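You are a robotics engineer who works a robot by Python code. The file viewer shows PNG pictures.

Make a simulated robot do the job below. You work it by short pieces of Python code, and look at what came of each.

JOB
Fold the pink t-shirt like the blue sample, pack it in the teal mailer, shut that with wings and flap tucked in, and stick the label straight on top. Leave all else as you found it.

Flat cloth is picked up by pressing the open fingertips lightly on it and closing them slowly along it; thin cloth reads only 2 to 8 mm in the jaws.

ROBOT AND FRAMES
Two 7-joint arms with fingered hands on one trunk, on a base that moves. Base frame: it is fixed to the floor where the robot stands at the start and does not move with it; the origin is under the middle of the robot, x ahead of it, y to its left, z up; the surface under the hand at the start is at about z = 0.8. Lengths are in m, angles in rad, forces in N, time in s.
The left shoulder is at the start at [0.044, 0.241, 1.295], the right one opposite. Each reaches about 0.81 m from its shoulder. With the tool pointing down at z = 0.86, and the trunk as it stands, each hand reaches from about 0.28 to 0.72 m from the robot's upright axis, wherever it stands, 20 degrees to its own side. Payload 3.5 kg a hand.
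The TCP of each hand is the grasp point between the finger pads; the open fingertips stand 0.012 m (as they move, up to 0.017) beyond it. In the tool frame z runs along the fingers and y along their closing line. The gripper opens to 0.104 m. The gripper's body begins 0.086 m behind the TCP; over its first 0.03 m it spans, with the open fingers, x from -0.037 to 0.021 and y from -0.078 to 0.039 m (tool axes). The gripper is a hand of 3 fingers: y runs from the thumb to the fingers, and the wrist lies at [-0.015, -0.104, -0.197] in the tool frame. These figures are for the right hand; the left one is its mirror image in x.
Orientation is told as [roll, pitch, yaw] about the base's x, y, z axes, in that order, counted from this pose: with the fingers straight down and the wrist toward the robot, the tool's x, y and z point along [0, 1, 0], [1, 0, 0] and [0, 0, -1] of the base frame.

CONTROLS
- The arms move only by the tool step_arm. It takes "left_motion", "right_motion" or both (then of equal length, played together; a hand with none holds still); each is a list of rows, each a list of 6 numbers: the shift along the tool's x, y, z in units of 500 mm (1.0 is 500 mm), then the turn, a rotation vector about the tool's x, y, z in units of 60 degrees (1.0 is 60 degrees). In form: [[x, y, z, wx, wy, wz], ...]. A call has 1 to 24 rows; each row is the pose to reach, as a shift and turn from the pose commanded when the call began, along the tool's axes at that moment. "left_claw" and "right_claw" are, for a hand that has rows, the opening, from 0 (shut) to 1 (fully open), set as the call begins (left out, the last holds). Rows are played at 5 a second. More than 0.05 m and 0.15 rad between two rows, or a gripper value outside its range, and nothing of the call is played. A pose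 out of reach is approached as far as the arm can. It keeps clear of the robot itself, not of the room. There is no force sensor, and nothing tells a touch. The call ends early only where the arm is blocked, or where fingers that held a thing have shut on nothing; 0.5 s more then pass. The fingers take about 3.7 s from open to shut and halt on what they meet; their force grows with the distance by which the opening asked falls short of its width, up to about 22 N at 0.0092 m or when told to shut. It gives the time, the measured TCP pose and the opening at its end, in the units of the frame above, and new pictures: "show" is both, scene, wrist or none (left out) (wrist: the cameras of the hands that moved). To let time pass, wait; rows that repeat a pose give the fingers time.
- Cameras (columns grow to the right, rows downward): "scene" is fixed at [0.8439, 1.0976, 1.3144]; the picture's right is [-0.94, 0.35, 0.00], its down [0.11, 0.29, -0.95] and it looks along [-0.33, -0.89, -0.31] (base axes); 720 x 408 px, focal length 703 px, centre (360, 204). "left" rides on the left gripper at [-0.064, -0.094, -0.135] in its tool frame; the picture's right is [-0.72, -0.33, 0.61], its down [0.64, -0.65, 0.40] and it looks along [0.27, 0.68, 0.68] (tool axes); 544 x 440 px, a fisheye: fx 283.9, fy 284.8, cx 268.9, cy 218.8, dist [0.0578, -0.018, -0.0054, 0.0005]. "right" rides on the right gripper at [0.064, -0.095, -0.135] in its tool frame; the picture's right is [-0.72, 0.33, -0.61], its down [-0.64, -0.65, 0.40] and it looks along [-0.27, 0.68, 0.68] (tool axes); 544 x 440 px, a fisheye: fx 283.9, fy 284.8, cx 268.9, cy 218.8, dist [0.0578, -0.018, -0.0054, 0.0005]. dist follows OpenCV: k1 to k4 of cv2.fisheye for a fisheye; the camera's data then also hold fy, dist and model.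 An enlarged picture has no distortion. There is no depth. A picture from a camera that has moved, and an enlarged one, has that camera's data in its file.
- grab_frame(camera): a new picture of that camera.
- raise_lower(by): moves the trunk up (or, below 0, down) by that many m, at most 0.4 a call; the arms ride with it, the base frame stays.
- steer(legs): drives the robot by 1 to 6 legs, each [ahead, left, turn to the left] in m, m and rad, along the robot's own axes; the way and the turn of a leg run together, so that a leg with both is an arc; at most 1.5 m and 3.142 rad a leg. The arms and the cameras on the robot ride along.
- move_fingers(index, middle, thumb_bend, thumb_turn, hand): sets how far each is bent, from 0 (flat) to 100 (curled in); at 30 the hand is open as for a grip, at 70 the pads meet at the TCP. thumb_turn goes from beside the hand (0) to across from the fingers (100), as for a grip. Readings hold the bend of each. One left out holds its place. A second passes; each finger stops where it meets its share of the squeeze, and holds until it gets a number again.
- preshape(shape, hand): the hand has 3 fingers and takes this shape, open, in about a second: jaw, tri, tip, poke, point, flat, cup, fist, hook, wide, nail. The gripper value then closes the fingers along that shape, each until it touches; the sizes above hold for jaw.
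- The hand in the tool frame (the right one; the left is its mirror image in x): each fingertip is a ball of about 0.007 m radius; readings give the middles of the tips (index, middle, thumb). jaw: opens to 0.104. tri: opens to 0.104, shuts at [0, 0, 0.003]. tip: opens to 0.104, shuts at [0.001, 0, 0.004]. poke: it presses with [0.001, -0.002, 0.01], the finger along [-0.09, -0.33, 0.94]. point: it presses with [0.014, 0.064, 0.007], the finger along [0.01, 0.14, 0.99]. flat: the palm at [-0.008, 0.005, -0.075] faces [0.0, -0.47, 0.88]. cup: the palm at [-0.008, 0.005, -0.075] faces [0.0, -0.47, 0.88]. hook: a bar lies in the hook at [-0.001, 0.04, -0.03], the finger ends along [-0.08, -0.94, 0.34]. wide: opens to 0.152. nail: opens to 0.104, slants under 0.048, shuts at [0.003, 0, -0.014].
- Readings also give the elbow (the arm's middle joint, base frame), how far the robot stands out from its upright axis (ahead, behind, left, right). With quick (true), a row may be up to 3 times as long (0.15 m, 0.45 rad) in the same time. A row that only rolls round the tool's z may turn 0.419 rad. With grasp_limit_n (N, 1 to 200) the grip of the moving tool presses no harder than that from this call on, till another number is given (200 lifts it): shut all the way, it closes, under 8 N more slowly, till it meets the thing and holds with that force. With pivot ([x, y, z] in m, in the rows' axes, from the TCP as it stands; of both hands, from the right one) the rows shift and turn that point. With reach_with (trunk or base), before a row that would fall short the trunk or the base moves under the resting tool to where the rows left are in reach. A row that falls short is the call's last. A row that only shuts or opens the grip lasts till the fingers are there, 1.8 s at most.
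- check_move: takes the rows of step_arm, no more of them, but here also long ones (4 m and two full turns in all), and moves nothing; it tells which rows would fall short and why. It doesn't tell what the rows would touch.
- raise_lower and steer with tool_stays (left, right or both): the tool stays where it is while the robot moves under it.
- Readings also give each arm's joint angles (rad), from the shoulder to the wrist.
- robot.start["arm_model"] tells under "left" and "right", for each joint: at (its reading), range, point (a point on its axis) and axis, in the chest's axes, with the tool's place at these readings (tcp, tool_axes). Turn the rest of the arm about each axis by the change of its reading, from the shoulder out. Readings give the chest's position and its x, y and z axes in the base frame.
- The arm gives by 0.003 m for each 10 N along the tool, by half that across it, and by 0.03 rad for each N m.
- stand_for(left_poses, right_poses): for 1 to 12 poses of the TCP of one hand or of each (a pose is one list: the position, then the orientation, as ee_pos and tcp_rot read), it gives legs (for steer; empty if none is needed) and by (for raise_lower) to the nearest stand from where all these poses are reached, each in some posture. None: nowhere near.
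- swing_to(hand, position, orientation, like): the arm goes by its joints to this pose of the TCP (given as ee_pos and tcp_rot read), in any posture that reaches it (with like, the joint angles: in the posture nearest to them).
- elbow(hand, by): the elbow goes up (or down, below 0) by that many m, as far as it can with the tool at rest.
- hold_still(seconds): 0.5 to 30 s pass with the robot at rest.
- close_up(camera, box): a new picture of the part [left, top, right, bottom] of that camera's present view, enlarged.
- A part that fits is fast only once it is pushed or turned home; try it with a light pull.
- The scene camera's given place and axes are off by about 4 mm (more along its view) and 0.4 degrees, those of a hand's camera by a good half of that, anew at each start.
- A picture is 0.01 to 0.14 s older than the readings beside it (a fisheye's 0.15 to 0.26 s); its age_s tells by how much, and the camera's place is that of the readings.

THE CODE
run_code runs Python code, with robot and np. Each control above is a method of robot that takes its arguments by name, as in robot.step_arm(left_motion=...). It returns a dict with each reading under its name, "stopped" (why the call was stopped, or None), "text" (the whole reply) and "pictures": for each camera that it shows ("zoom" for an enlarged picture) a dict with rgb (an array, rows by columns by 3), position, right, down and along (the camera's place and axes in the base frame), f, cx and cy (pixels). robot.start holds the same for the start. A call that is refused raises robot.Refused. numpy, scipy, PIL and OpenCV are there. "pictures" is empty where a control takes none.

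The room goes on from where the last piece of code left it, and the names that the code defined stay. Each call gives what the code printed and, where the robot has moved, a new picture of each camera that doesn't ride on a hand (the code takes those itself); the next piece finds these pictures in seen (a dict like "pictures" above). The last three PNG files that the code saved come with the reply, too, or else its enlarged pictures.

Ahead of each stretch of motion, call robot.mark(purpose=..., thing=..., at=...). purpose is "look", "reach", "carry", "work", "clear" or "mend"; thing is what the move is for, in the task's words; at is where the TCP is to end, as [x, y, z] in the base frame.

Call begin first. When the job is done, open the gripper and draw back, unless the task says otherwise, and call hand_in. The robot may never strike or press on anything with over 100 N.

Request:
begin()

```text
The code runs in /workdir/runs/start0.
clock: 0.0
left_ee_pos: [0.336, 0.2344, 0.9425]
left_tcp_rot: [0.0, 0.0, 0.0]
left_grip_width: 0.1037
left_shape: jaw
left_bend: [30.0, 30.0, 30.0, 97.0]
left_fingertips: [[-0.0055, 0.0584, 0.0028], [0.0111, 0.0589, 0.0041], [0.0005, -0.0593, 0.0022]]
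left_joint angles: [-0.197, 0.276, -0.086, 2.478, 0.099, -1.545, 0.269]
left_elbow: [-0.004, 0.32, 1.007]
right_ee_pos: [0.4607, -0.1043, 0.9882]
right_tcp_rot: [0.0, 0.0, 0.0]
right_grip_width: 0.1036
right_shape: jaw
right_bend: [30.0, 30.0, 30.0, 97.0]
right_fingertips: [[0.0063, 0.0588, 0.0032], [-0.011, 0.0588, 0.0046], [0.0002, -0.0585, 0.0023]]
right_joint angles: [0.55, 0.274, -0.679, 2.042, 0.108, -1.742, 0.737]
right_elbow: [0.201, -0.305, 1.044]
trunk travel left (down, up): [-0.391, 0.363]
robot x, y, heading: [-0.0018, -0.0005, 0.004]
stands out: [0.54, 0.24, 0.38, 0.37]
chest position: [0.0239, -0.0, 1.2967]
chest axes: [[0.9978, 0.0, -0.0664], [0.0, 1.0, 0.0], [0.0664, 0.0, 0.9978]]
at 0 s; pictures: scene
```

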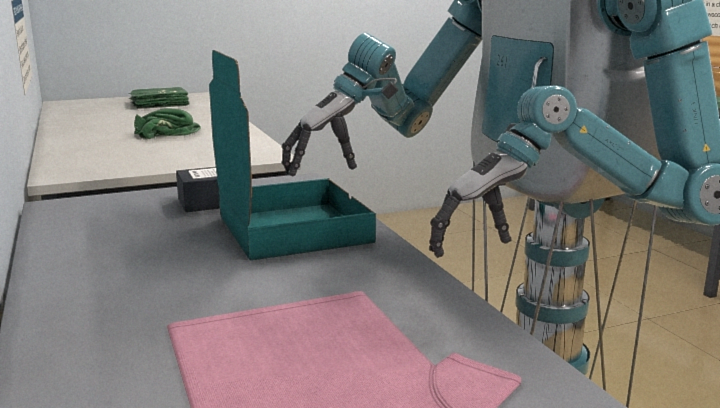

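```python
from PIL import Image
import json
print(robot.start.keys())
for k,v in robot.start.items():
    if k not in ('pictures','text'): print(k, v)
P={}
for c in ['scene','left','right']:
    r=robot.grab_frame(camera=c)
    p=r['pictures'][c]
    P[c]=p
    print({k:v for k,v in p.items() if k!='rgb'})
    Image.fromarray(p['rgb']).resize((p['rgb'].shape[1]*2,p['rgb'].shape[0]*2),Image.LANCZOS).save(f'{c}.png')
```

```text
dict_keys(['stopped', 'text', 'clock', 'left_ee_pos', 'left_tcp_rot', 'left_grip_width', 'left_shape', 'left_bend', 'left_fingertips', 'left_joint angles', 'left_elbow', 'right_ee_pos', 'right_tcp_rot', 'right_grip_width', 'right_shape', 'right_bend', 'right_fingertips', 'right_joint angles', 'right_elbow', 'trunk travel left (down, up)', 'robot x, y, heading', 'stands out', 'chest position', 'chest axes', 'pictures', 'arm_model'])
stopped None
clock 0.0
left_ee_pos [0.336, 0.2344, 0.9425]
left_tcp_rot [0.0, 0.0, 0.0]
left_grip_width 0.1037
left_shape jaw
left_bend [30.0, 30.0, 30.0, 97.0]
left_fingertips [[-0.0055, 0.0584, 0.0028], [0.0111, 0.0589, 0.0041], [0.0005, -0.0593, 0.0022]]
left_joint angles [-0.197, 0.276, -0.086, 2.478, 0.099, -1.545, 0.269]
left_elbow [-0.004, 0.32, 1.007]
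right_ee_pos [0.4607, -0.1043, 0.9882]
right_tcp_rot [0.0, 0.0, 0.0]
right_grip_width 0.1036
right_shape jaw
right_bend [30.0, 30.0, 30.0, 97.0]
right_fingertips [[0.0063, 0.0588, 0.0032], [-0.011, 0.0588, 0.0046], [0.0002, -0.0585, 0.0023]]
right_joint angles [0.55, 0.274, -0.679, 2.042, 0.108, -1.742, 0.737]
right_elbow [0.201, -0.305, 1.044]
trunk travel left (down, up) [-0.391, 0.363]
robot x, y, heading [-0.0018, -0.0005, 0.004]
stands out [0.54, 0.24, 0.38, 0.37]
chest position [0.0239, -0.0, 1.2967]
chest axes [[0.9978, 0.0, -0.0664], [0.0, 1.0, 0.0], [0.0664, 0.0, 0.9978]]
arm_model {'left': {'at': [-0.19722, 0.27646, -0.08552, 2.47889, 0.09983, -1.54479, 0.26878], 'range': [[-1.15192, 2.96706], [-0.40143, 2.56563], [-2.56563, 2.56563], [0.03491, 2.51327], [-2.86234, 2.86234], [-2.00713, 2.00713], [-3.00197, 3.00197]], 'point': [[0.02, 0.1735, 0.0], [0.02, 0.2405, 0.0], [0.0029, 0.2652, -0.0854], [-0.0089, 0.3205, -0.2908], [0.0763, 0.2998, -0.2581], [0.2177, 0.2494, -0.1427], [0.2536, 0.2495, -0.1844]], 'axis': [[0.0, -1.0, 0.0], [0.9806, 0.0, -0.1959], [0.1885, -0.2729, 0.9434], [-0.1371, -0.9585, -0.2499], [-0.7469, 0.2657, -0.6095], [-0.2012, -0.964, -0.1737], [-0.6529, -0.0002, 0.7574]], 'slides': [False, False, False, False, False, False, False], 'tcp': [0.3349, 0.2344, -0.3327], 'tool_axes': [[0.0001, 1.0, 0.0003], [0.9978, -0.0001, 0.0656], [0.0656, 0.0003, -0.9978]]}, 'right': {'at': [0.5503, 0.27367, -0.67963, 2.04186, 0.10838, -1.74184, 0.73566], 'range': [[-1.15192, 2.96706], [-0.40143, 2.56563], [-2.56563, 2.56563], [0.03491, 2.51327], [-2.86234, 2.86234], [-2.00713, 2.00713], [-3.00197, 3.00197]], 'point': [[0.02, -0.1735, 0.0], [0.02, -0.2405, 0.0], [0.0656, -0.265, -0.0743], [0.1935, -0.3046, -0.24], [0.2555, -0.2447, -0.2036], [0.339, -0.1194, -0.0889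], [0.375, -0.1194, -0.1305]], 'axis': [[0.0, -1.0, 0.0], [-0.8524, 0.0, -0.5229], [0.5035, -0.2702, -0.8207], [0.4258, -0.7489, 0.5078], [0.4414, 0.6618, 0.6059], [0.5087, -0.7408, 0.4386], [0.6533, 0.0003, -0.7571]], 'slides': [False, False, False, False, False, False, False], 'tcp': [0.4563, -0.1043, -0.2788], 'tool_axes': [[-0.0008, 1.0, -0.0003], [0.9978, 0.0008, 0.0661], [0.0661, -0.0002, -0.9978]]}}
{'position': array([0.8439, 1.0976, 1.3144]), 'right': array([-0.9374,  0.3483,  0.    ]), 'down': array([ 0.1082,  0.2913, -0.9505]), 'along': array([-0.331 , -0.891 , -0.3108]), 'f': 702.6, 'cx': 360.0, 'cy': 204.0, 'age_s': 0.075}
{'position': array([0.2412, 0.1711, 1.079 ]), 'right': array([-0.3276, -0.7189, -0.613 ]), 'down': array([-0.6521,  0.6416, -0.404 ]), 'along': array([ 0.6837,  0.2674, -0.679 ]), 'f': 283.9, 'cx': 268.9, 'cy': 218.8, 'fy': 284.8, 'dist': array([ 0.0578, -0.018 , -0.0054,  0.0005]), 'model': 'fisheye', 'age_s': 0.187}
{'position': array([ 0.3665, -0.0399,  1.1246]), 'right': array([ 0.326 , -0.7189,  0.6139]), 'down': array([-0.6532, -0.6407, -0.4036]), 'along': array([ 0.6835, -0.2694, -0.6784]), 'f': 283.9, 'cx': 268.9, 'cy': 218.8, 'fy': 284.8, 'dist': array([ 0.0578, -0.018 , -0.0054,  0.0005]), 'model': 'fisheye', 'age_s': 0.243}
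at 0 s; pictures: scene.png, left.png, right.png
```

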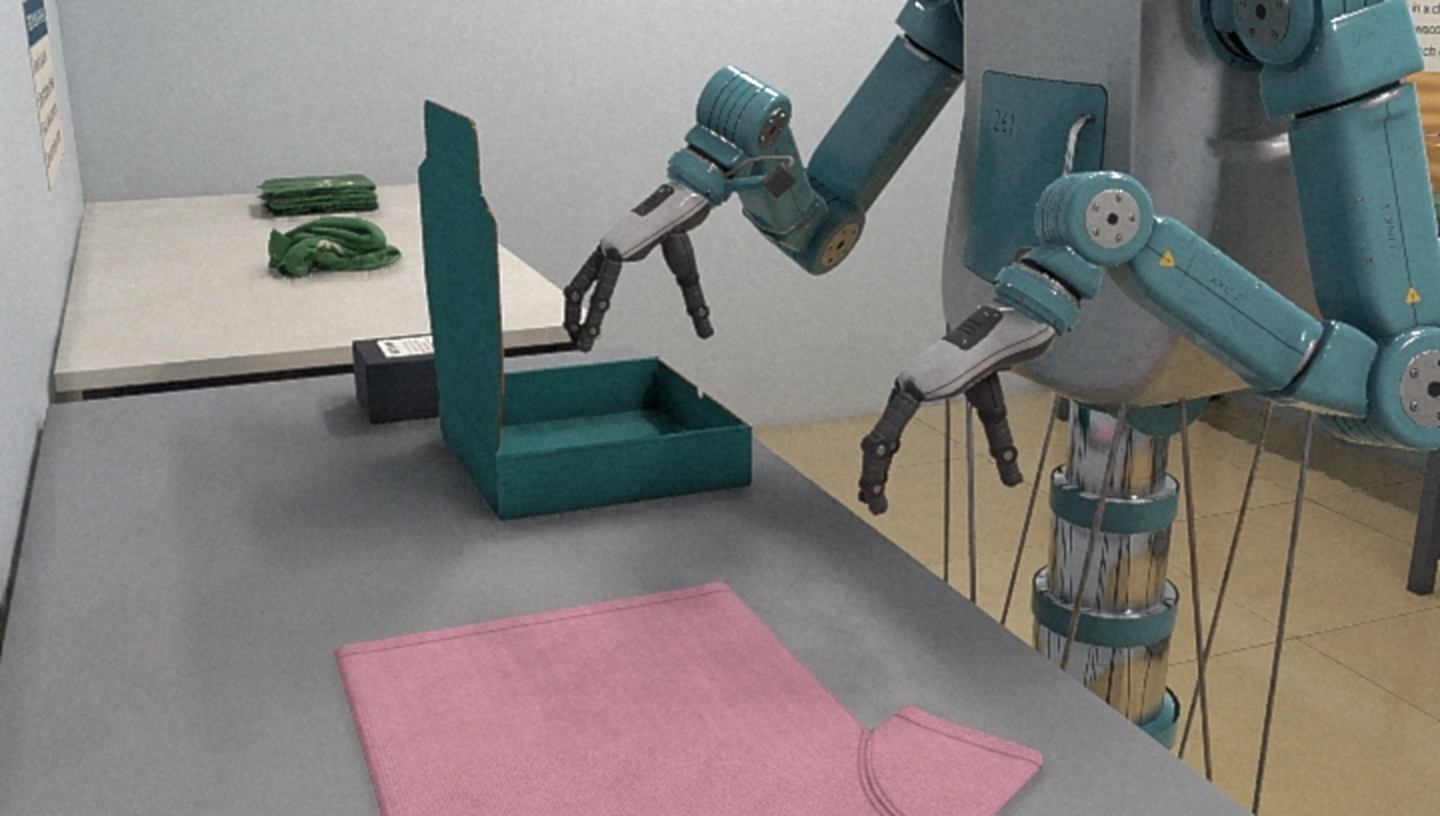

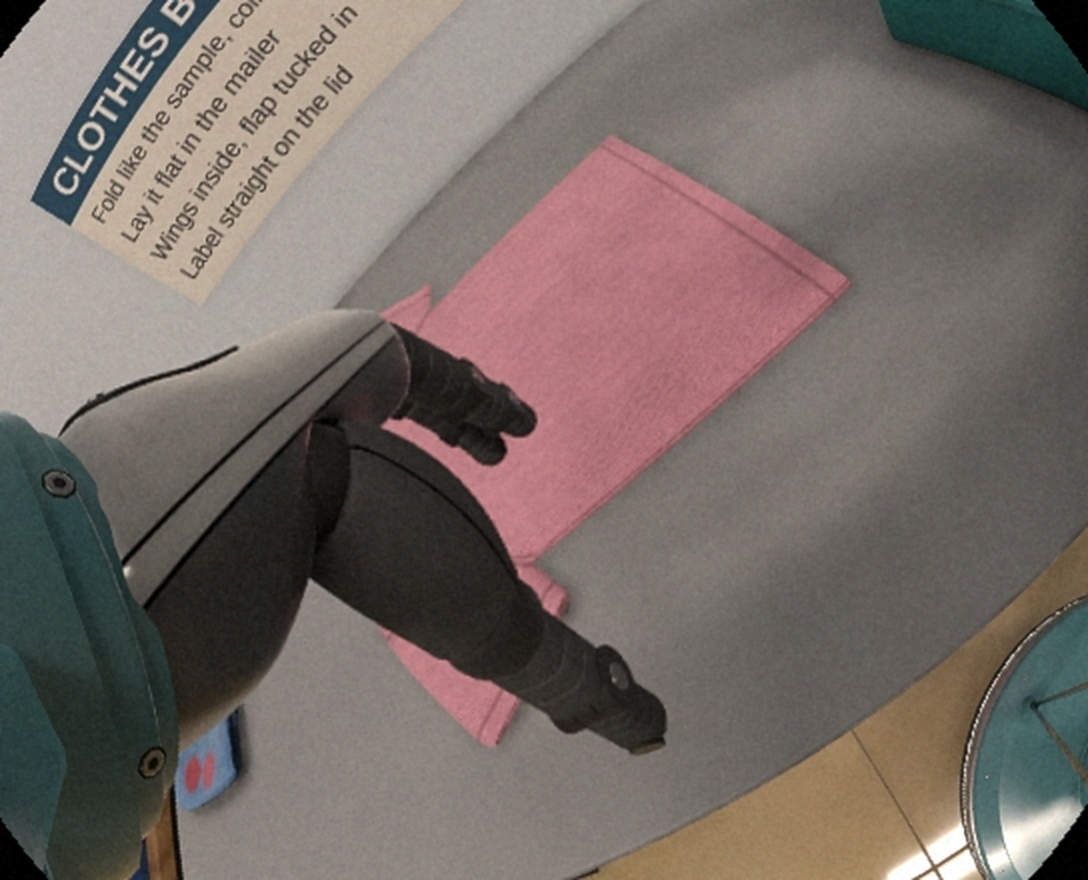

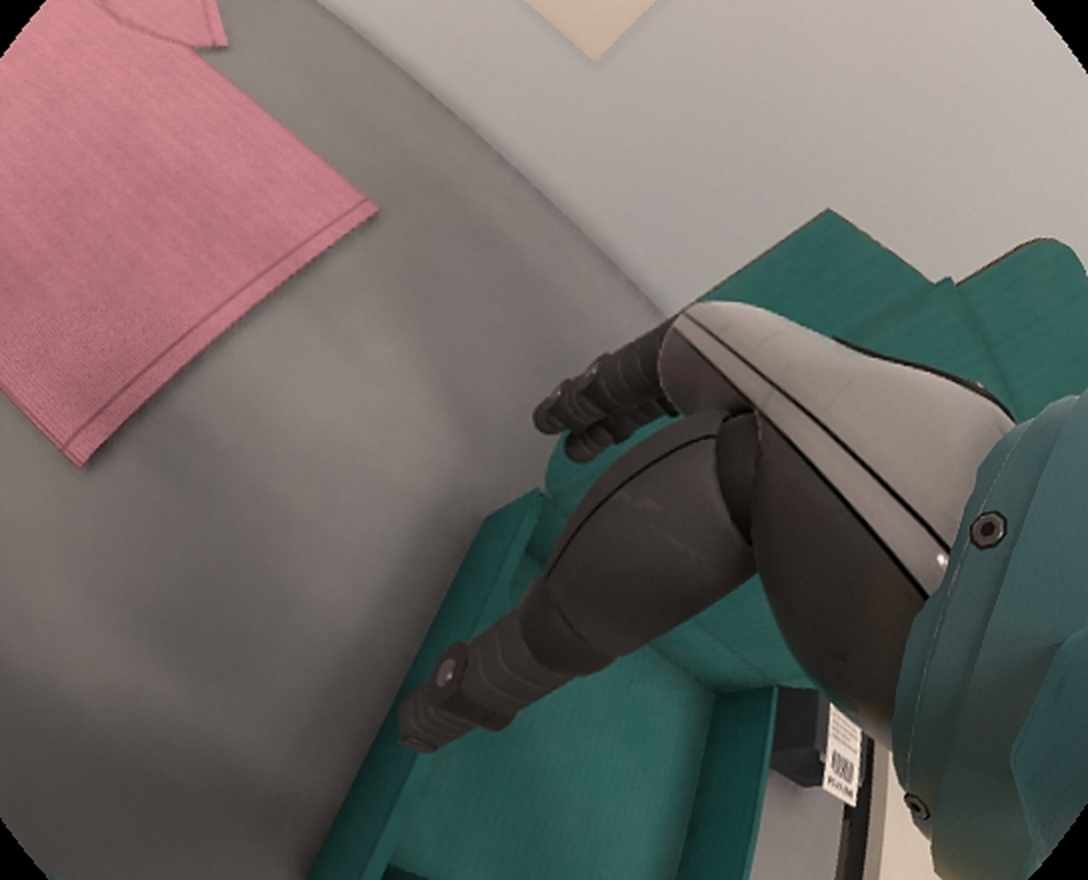

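```python
import cv2
from PIL import Image, ImageDraw
from scipy.spatial.transform import Rotation as Rot
def camR(p): return np.array([p['right'],p['down'],p['along']],float)
def proj(p,X):
    X=np.asarray(X,float); sh=X.shape[:-1]
    Xc=(X.reshape(-1,3)-np.array(p['position']))@camR(p).T
    if p.get('model')=='fisheye':
        r=np.hypot(Xc[:,0],Xc[:,1])+1e-12; th=np.arctan2(r,Xc[:,2]); k=p['dist']
        td=th*(1+k[0]*th**2+k[1]*th**4+k[2]*th**6+k[3]*th**8)
        u=p['f']*td*Xc[:,0]/r+p['cx']; v=p['fy']*td*Xc[:,1]/r+p['cy']
        bad=th>1.35
    else:
        u=p['f']*Xc[:,0]/Xc[:,2]+p['cx']; v=p.get('fy',p['f'])*Xc[:,1]/Xc[:,2]+p['cy']; bad=Xc[:,2]<=0
    u[bad]=-1e4; v[bad]=-1e4
    return np.stack([u,v],-1).reshape(sh+(2,))
def ray(p,u,v):
    x=(u-p['cx'])/p['f']; y=(v-p['cy'])/p.get('fy',p['f'])
    if p.get('model')=='fisheye':
        td=np.hypot(x,y); k=p['dist']; th=td
        for i in range(30):
            f=th*(1+k[0]*th**2+k[1]*th**4+k[2]*th**6+k[3]*th**8)-td
            d=1+3*k[0]*th**2+5*k[1]*th**4+7*k[2]*th**6+9*k[3]*th**8
            th-=f/d
        dc=np.array([np.sin(th)*x/td,np.sin(th)*y/td,np.cos(th)])
    else: dc=np.array([x,y,1.])
    d=camR(p).T@dc
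    return d/np.linalg.norm(d)
def bp(p,u,v,z=0.8,ax=2):
    d=ray(p,u,v); o=np.array(p['position']); return o+d*(z-o[ax])/d[ax]
def tri(*obs):
    A=np.zeros((3,3)); b=np.zeros(3); L=[]
    for p,u,v in obs:
        d=ray(p,u,v); M=np.eye(3)-np.outer(d,d); A+=M; b+=M@np.array(p['position']); L.append((M,np.array(p['position'])))
    X=np.linalg.solve(A,b)
    return X.round(4),[round(float(np.linalg.norm(M@(X-o))),4) for M,o in L]
def ortho(p,x0,x1,y0,y1,z=0.8,s=1000,grid=0.05,name=None):
    # picture: up = +x, left = +y
    xs=x1-np.arange(int((x1-x0)*s))/s; ys=y1-np.arange(int((y1-y0)*s))/s
    X,Y=np.meshgrid(xs,ys,indexing='ij')
    uv=proj(p,np.stack([X,Y,np.full_like(X,z)],-1)).astype(np.float32)
    im=cv2.remap(p['rgb'],uv[...,0]-0.5,uv[...,1]-0.5,cv2.INTER_CUBIC)
    im=np.ascontiguousarray(im)
    if grid:
        ov=im.copy()
        for x in np.arange(np.ceil(x0/grid-1e-9)*grid,x1,grid):
            r=int(round((x1-x)*s)); cv2.line(ov,(0,r),(im.shape[1],r),(255,255,0),1); cv2.putText(im,f'{x:.2f}',(2,r-2),0,0.4,(255,255,255),1);cv2.putText(ov,f'{x:.2f}',(2,r-2),0,0.4,(255,255,255),1)
        for y in np.arange(np.ceil(y0/grid-1e-9)*grid,y1,grid):
            c=int(round((y1-y)*s)); cv2.line(ov,(c,0),(c,im.shape[0]),(255,255,0),1); cv2.putText(im,f'{y:.2f}',(c+2,12),0,0.4,(255,255,255),1);cv2.putText(ov,f'{y:.2f}',(c+2,12),0,0.4,(255,255,255),1)
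        im=cv2.addWeighted(im,0.75,ov,0.25,0)
    if name: Image.fromarray(im).save(name)
    return im
def save(p,name,k=2):
    a=p['rgb'] if isinstance(p,dict) else p
    Image.fromarray(a).resize((int(a.shape[1]*k),int(a.shape[0]*k)),Image.LANCZOS).save(name)
def grab(c): return robot.grab_frame(camera=c)['pictures'][c]
def zoom(c,box,name=None):
    r=robot.close_up(camera=c,box=list(box)); p=r['pictures']['zoom']
    if name: Image.fromarray(p['rgb']).save(name)
    return p
ortho(P['left'],0.1,0.95,-0.3,1.3,name='o1.png')
ortho(P['right'],0.1,0.95,-0.7,0.7,name='o2.png')
ortho(P['scene'],0.1,0.95,-0.7,0.7,name='o3.png')
print(tri((P['scene'],335/2,651/2),(P['left'],611/2,135/2),(P['right'],380/2,210/2)))
print(tri((P['scene'],722/2,582/2),(P['left'],852/2,284/2),(P['right'],81/2,468/2)))
print(tri((P['scene'],1043/2,760/2),(P['left'],495/2,746/2)))
```

```text
(array([0.7832, 0.0639, 0.7931]), [0.0031, 0.0039, 0.0016])
(array([0.45  , 0.0585, 0.7922]), [0.0056, 0.0021, 0.0054])
(array([0.3498, 0.4005, 0.7951]), [0.0029, 0.0029])
at 0 s; pictures: o1.png, o2.png, o3.png
```

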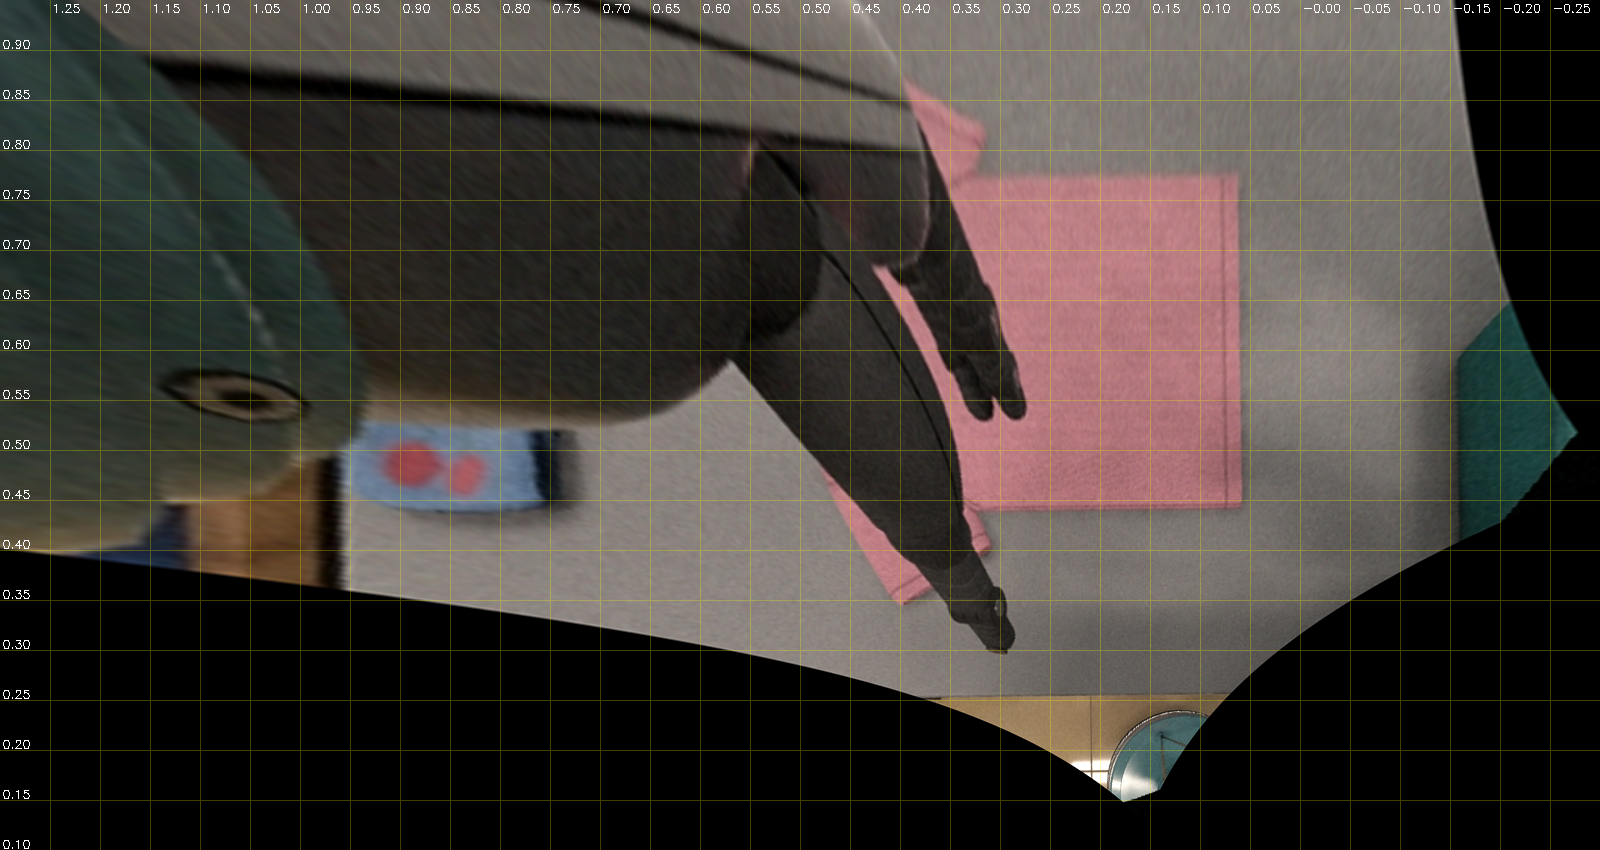

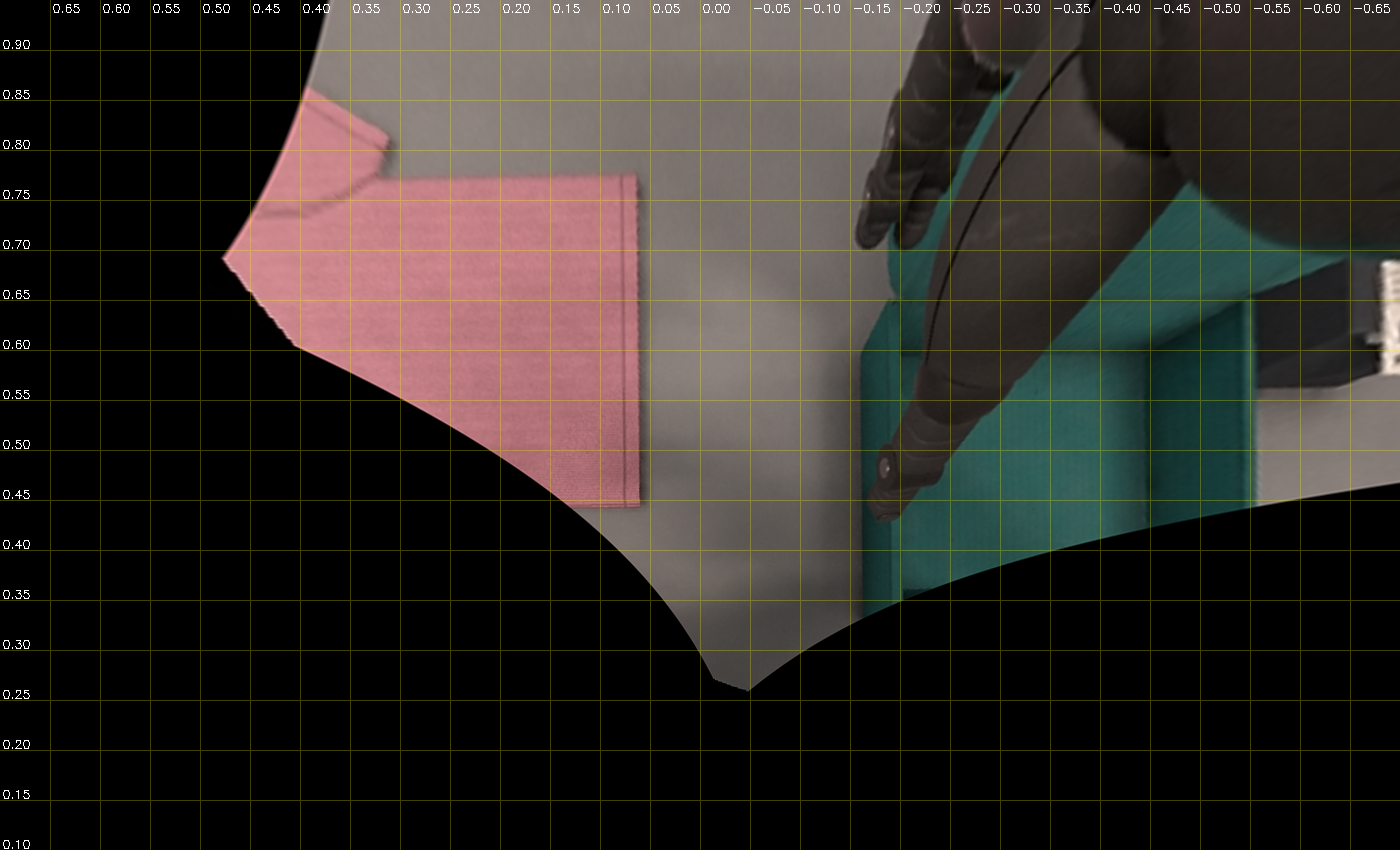

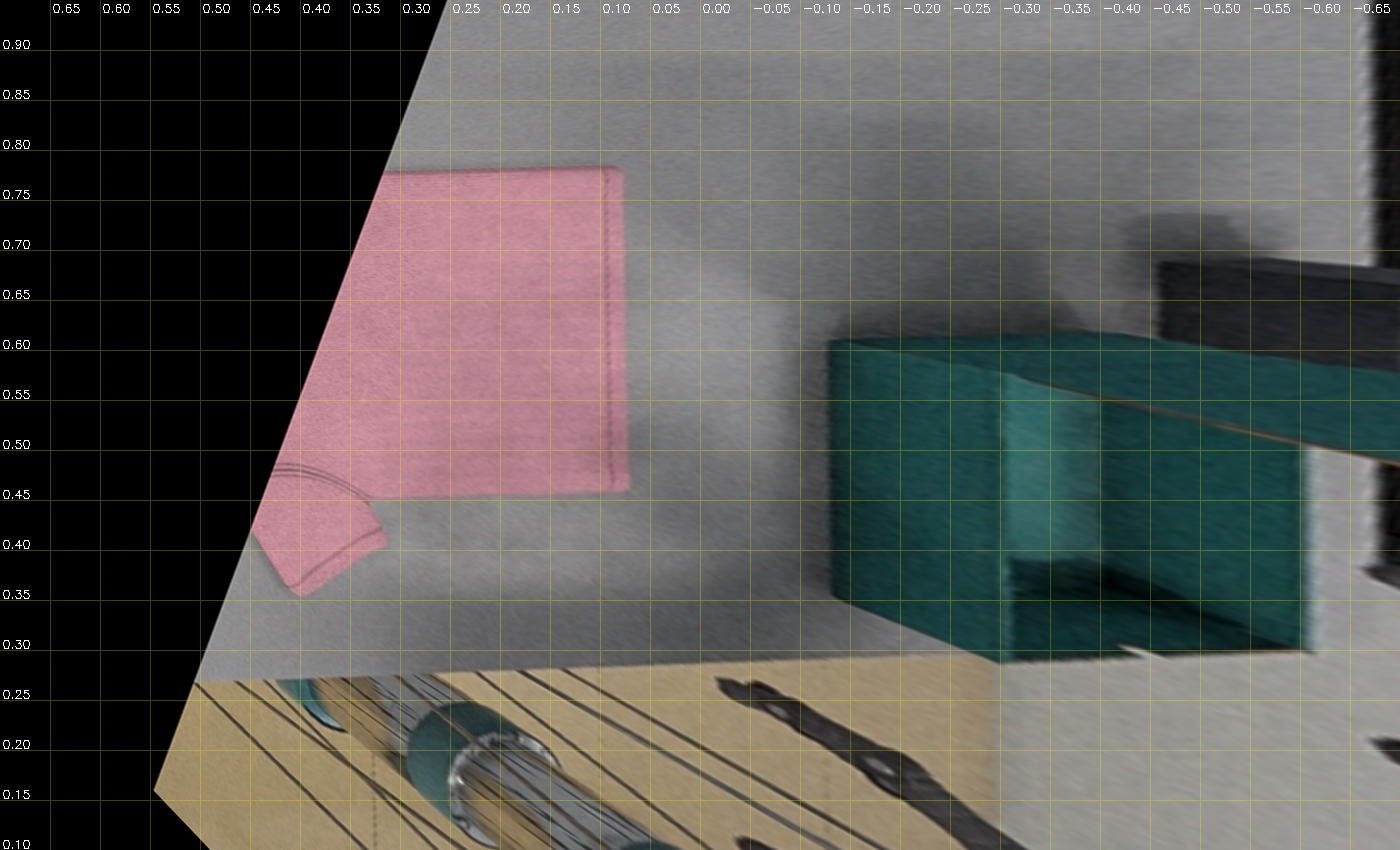

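```python
z1=zoom('left',[0,0,240,170],'z1.png')
z2=zoom('left',[60,320,160,440],'z2.png')
z3=zoom('scene',[160,30,400,280],'z3.png')
print({k:v for k,v in z1.items() if k!='rgb'}, z1['rgb'].shape)
```

```text
{'position': array([0.2412, 0.1711, 1.079 ]), 'right': array([-0.3276, -0.7189, -0.613 ]), 'down': array([-0.6521,  0.6416, -0.404 ]), 'along': array([ 0.6837,  0.2674, -0.679 ]), 'f': 266.4, 'cx': 571.2, 'cy': 571.2, 'age_s': 0.187} (544, 544, 3)
at 0 s; pictures: z1.png, z2.png, z3.png
```

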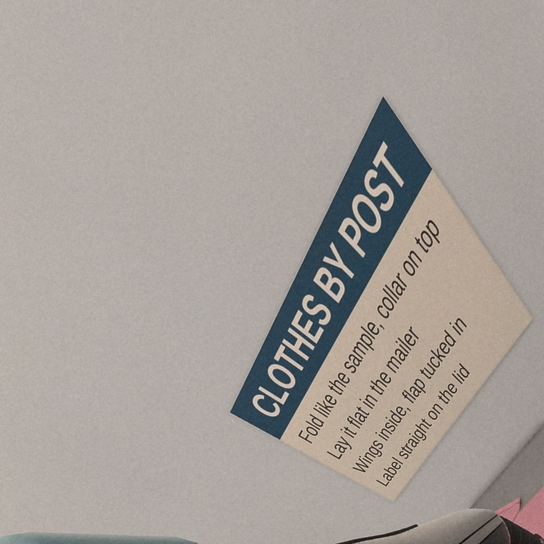

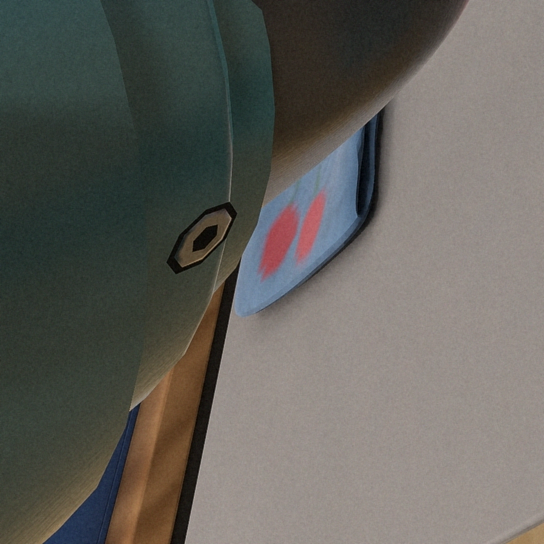

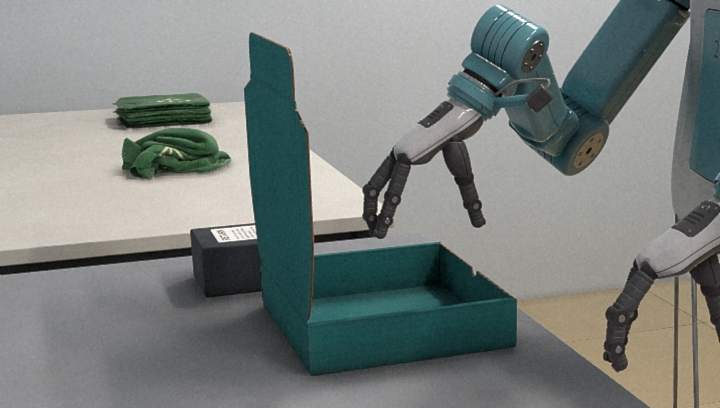

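```python
z1=zoom('scene',[235,165,385,270],'z1.png')
z2=zoom('scene',[160,40,300,160],'z2.png')
z3=zoom('right',[250,60,544,260],'z3.png')
save(z1,'z1.png',2);save(z2,'z2.png',2);save(z3,'z3.png',2)
```

```text
at 0 s; pictures: z1.png, z2.png, z3.png
```

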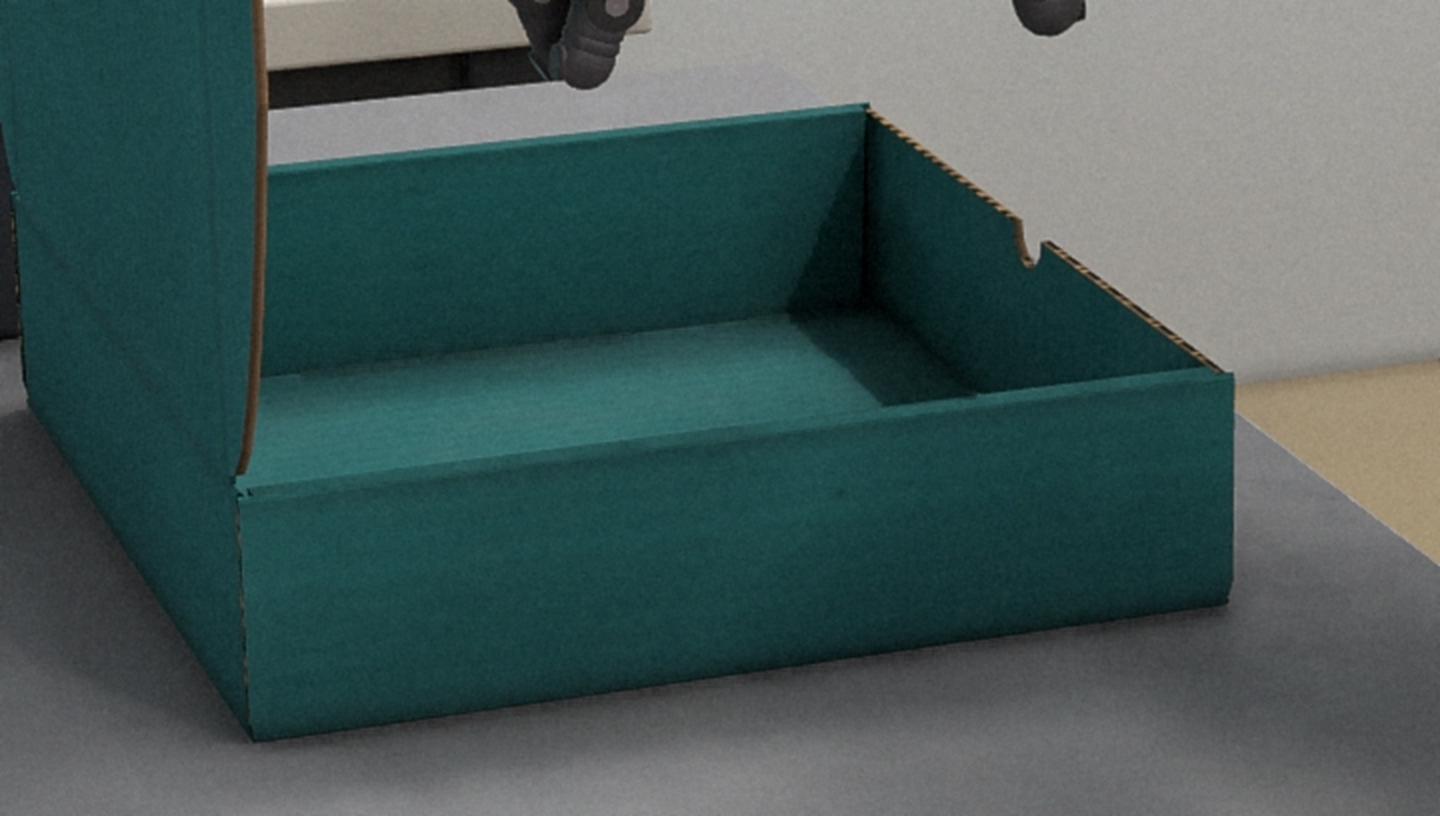

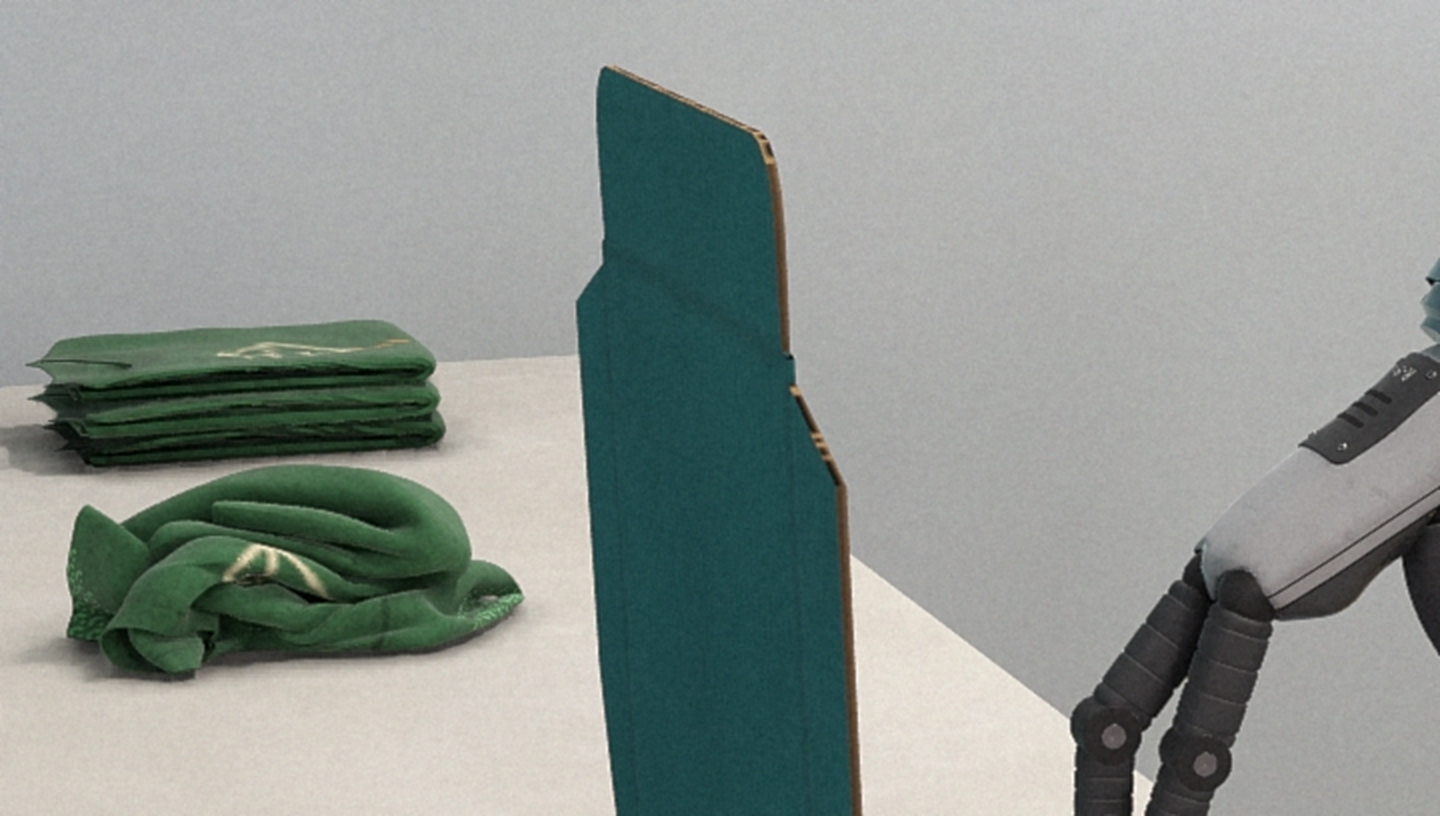

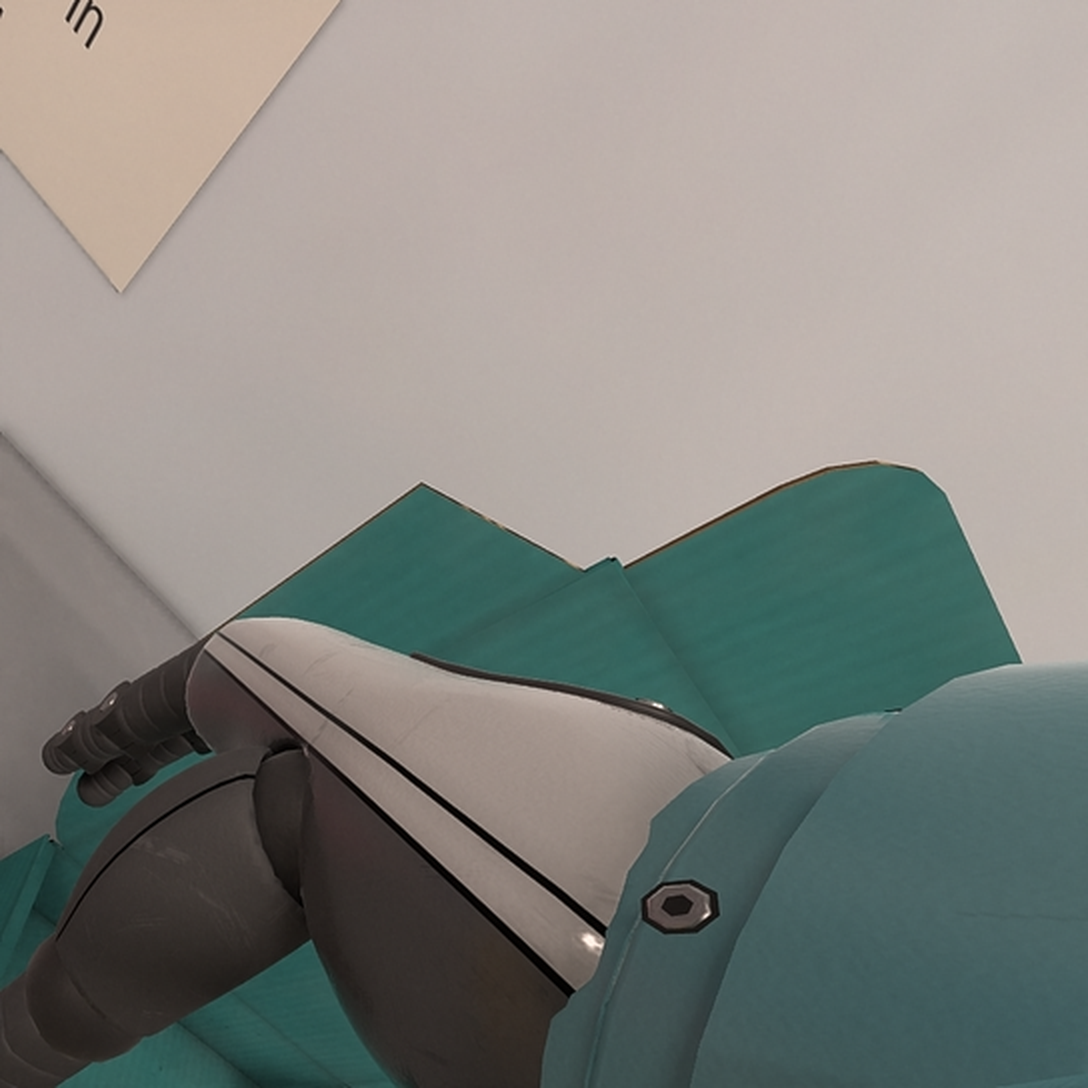

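```python
z4=zoom('scene',[165,155,245,220],'z1.png')
z5=zoom('right',[360,320,460,420],'z2.png')
z6=zoom('right',[150,200,420,440],'z3.png')
save(z4,'z1.png',2);save(z5,'z2.png',2);save(z6,'z3.png',2)
```

```text
at 0 s; pictures: z1.png, z2.png, z3.png
```

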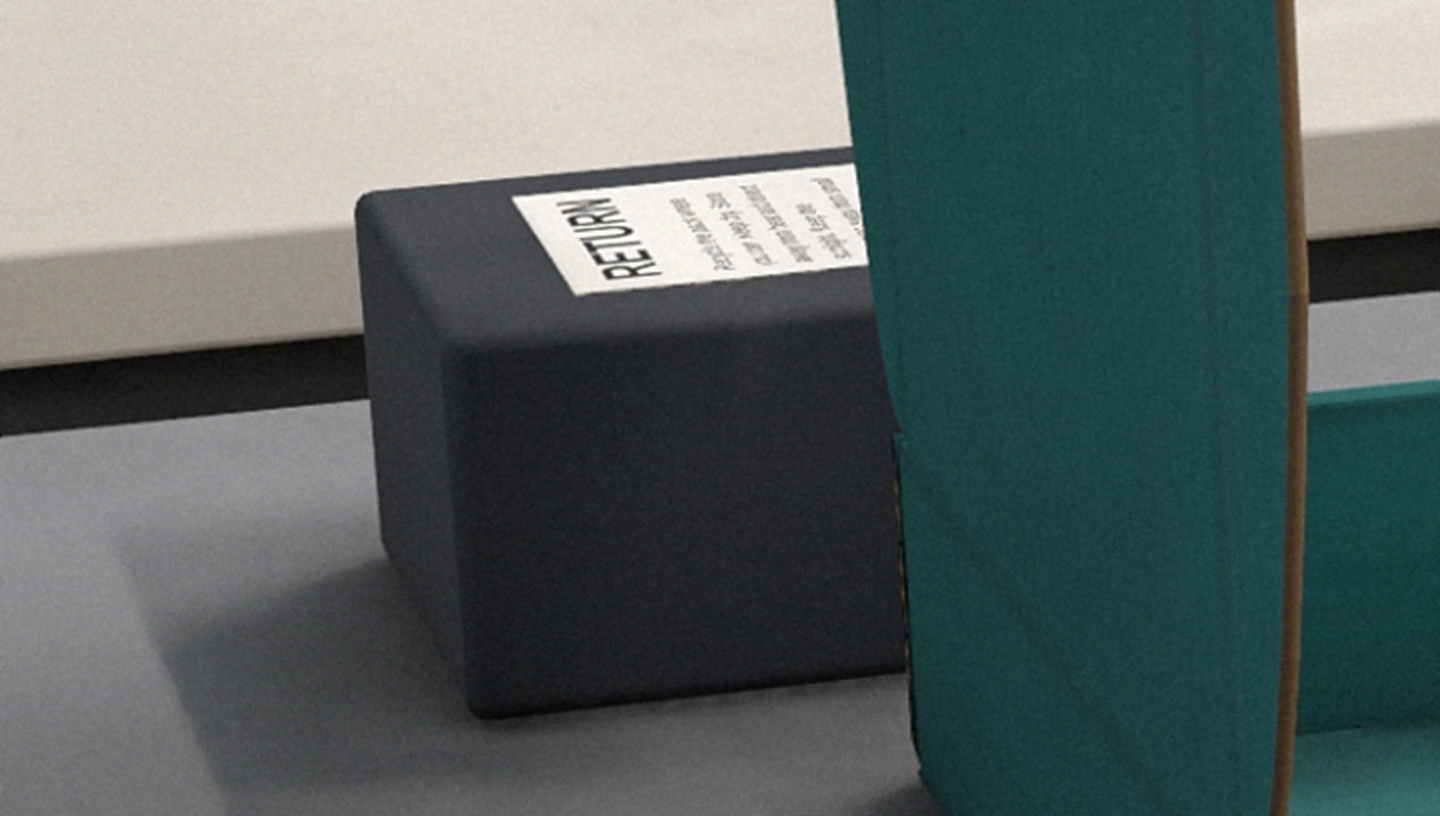

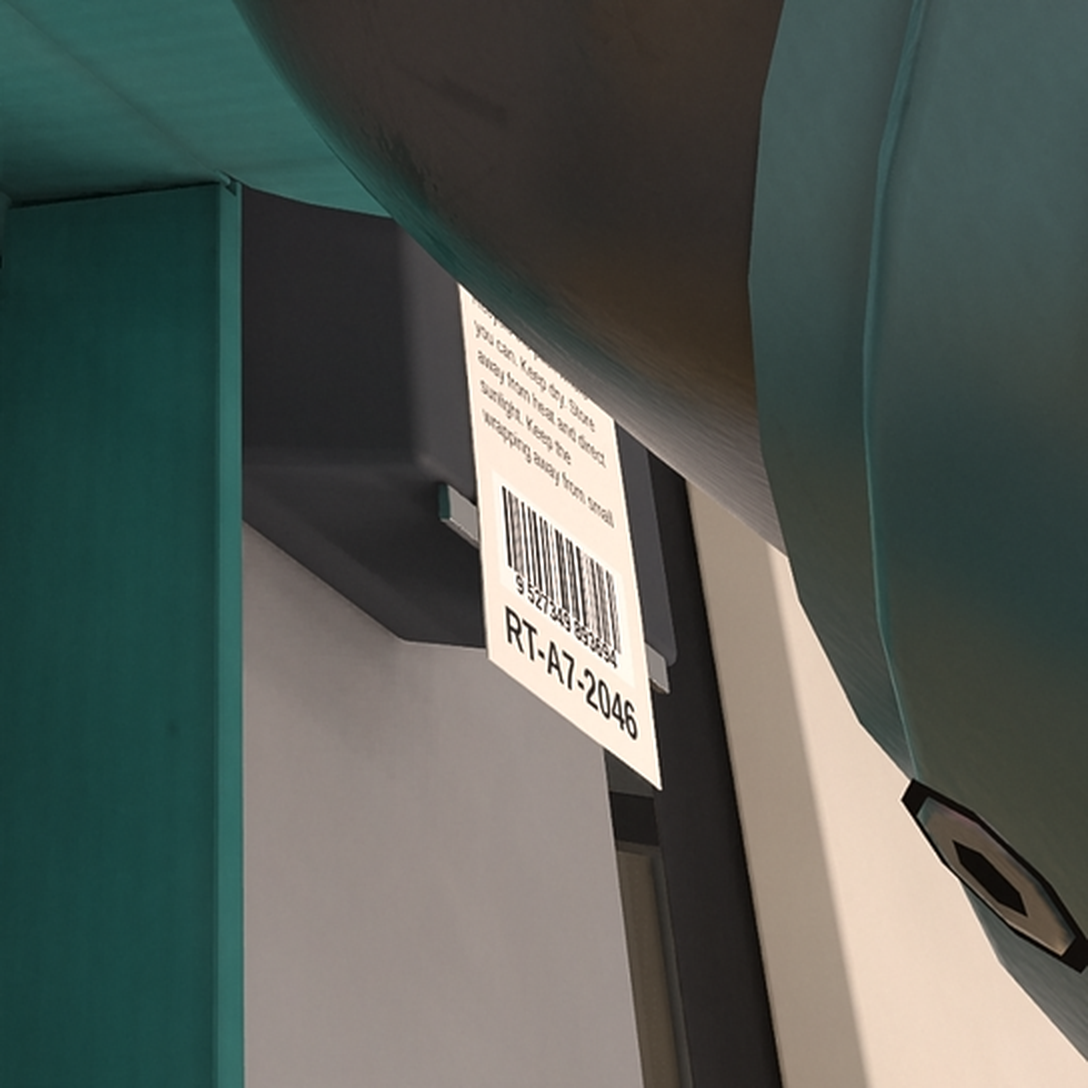

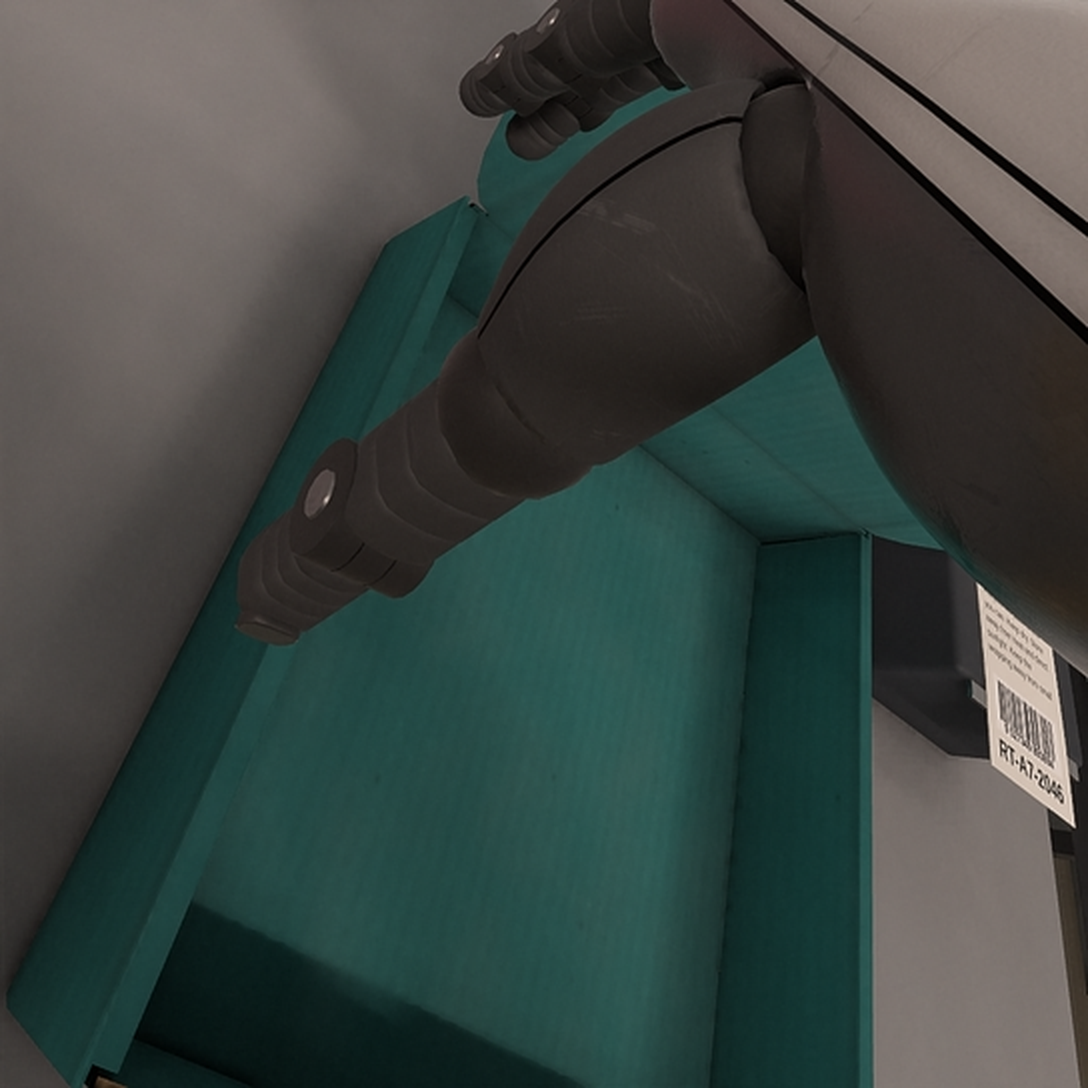

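```python
R0=np.array([[0,1,0],[1,0,0],[0,0,-1.]]).T
def Rm(rpy): return Rot.from_euler('xyz',rpy).as_matrix()@R0
def Rd(r=0,p=0,y=0): return Rm(np.radians([r,p,y]))
def rpy(R): return Rot.from_matrix(R@R0.T).as_euler('xyz')
def pose(p,R): return [float(v) for v in list(p)+list(rpy(R))]
for xs in [0.76,0.80,0.84]:
    try:
        r=robot.stand_for(left_poses=[pose([xs,0.38,0.81],Rd()),pose([0.55,0.38,0.81],Rd())],right_poses=[pose([0.765,0.09,0.81],Rd()),pose([0.62,0.09,0.81],Rd())])
        print(xs,r['text'])
    except Exception as e: print(e)
z=zoom('left',[240,300,544,440],'z1.png'); save(z,'z1.png',2)
z=zoom('scene',[400,130,720,408],'z2.png'); save(z,'z2.png',2)
```

```text
0.76 legs: [[0.15, 0.225, 0.0]]
by: -0.1
0.8 legs: [[0.15, 0.225, 0.0]]
by: -0.1
0.84 legs: [[0.15, 0.15, 0.0]]
by: -0.1
at 0 s; pictures: scene, z1.png, z2.png
```

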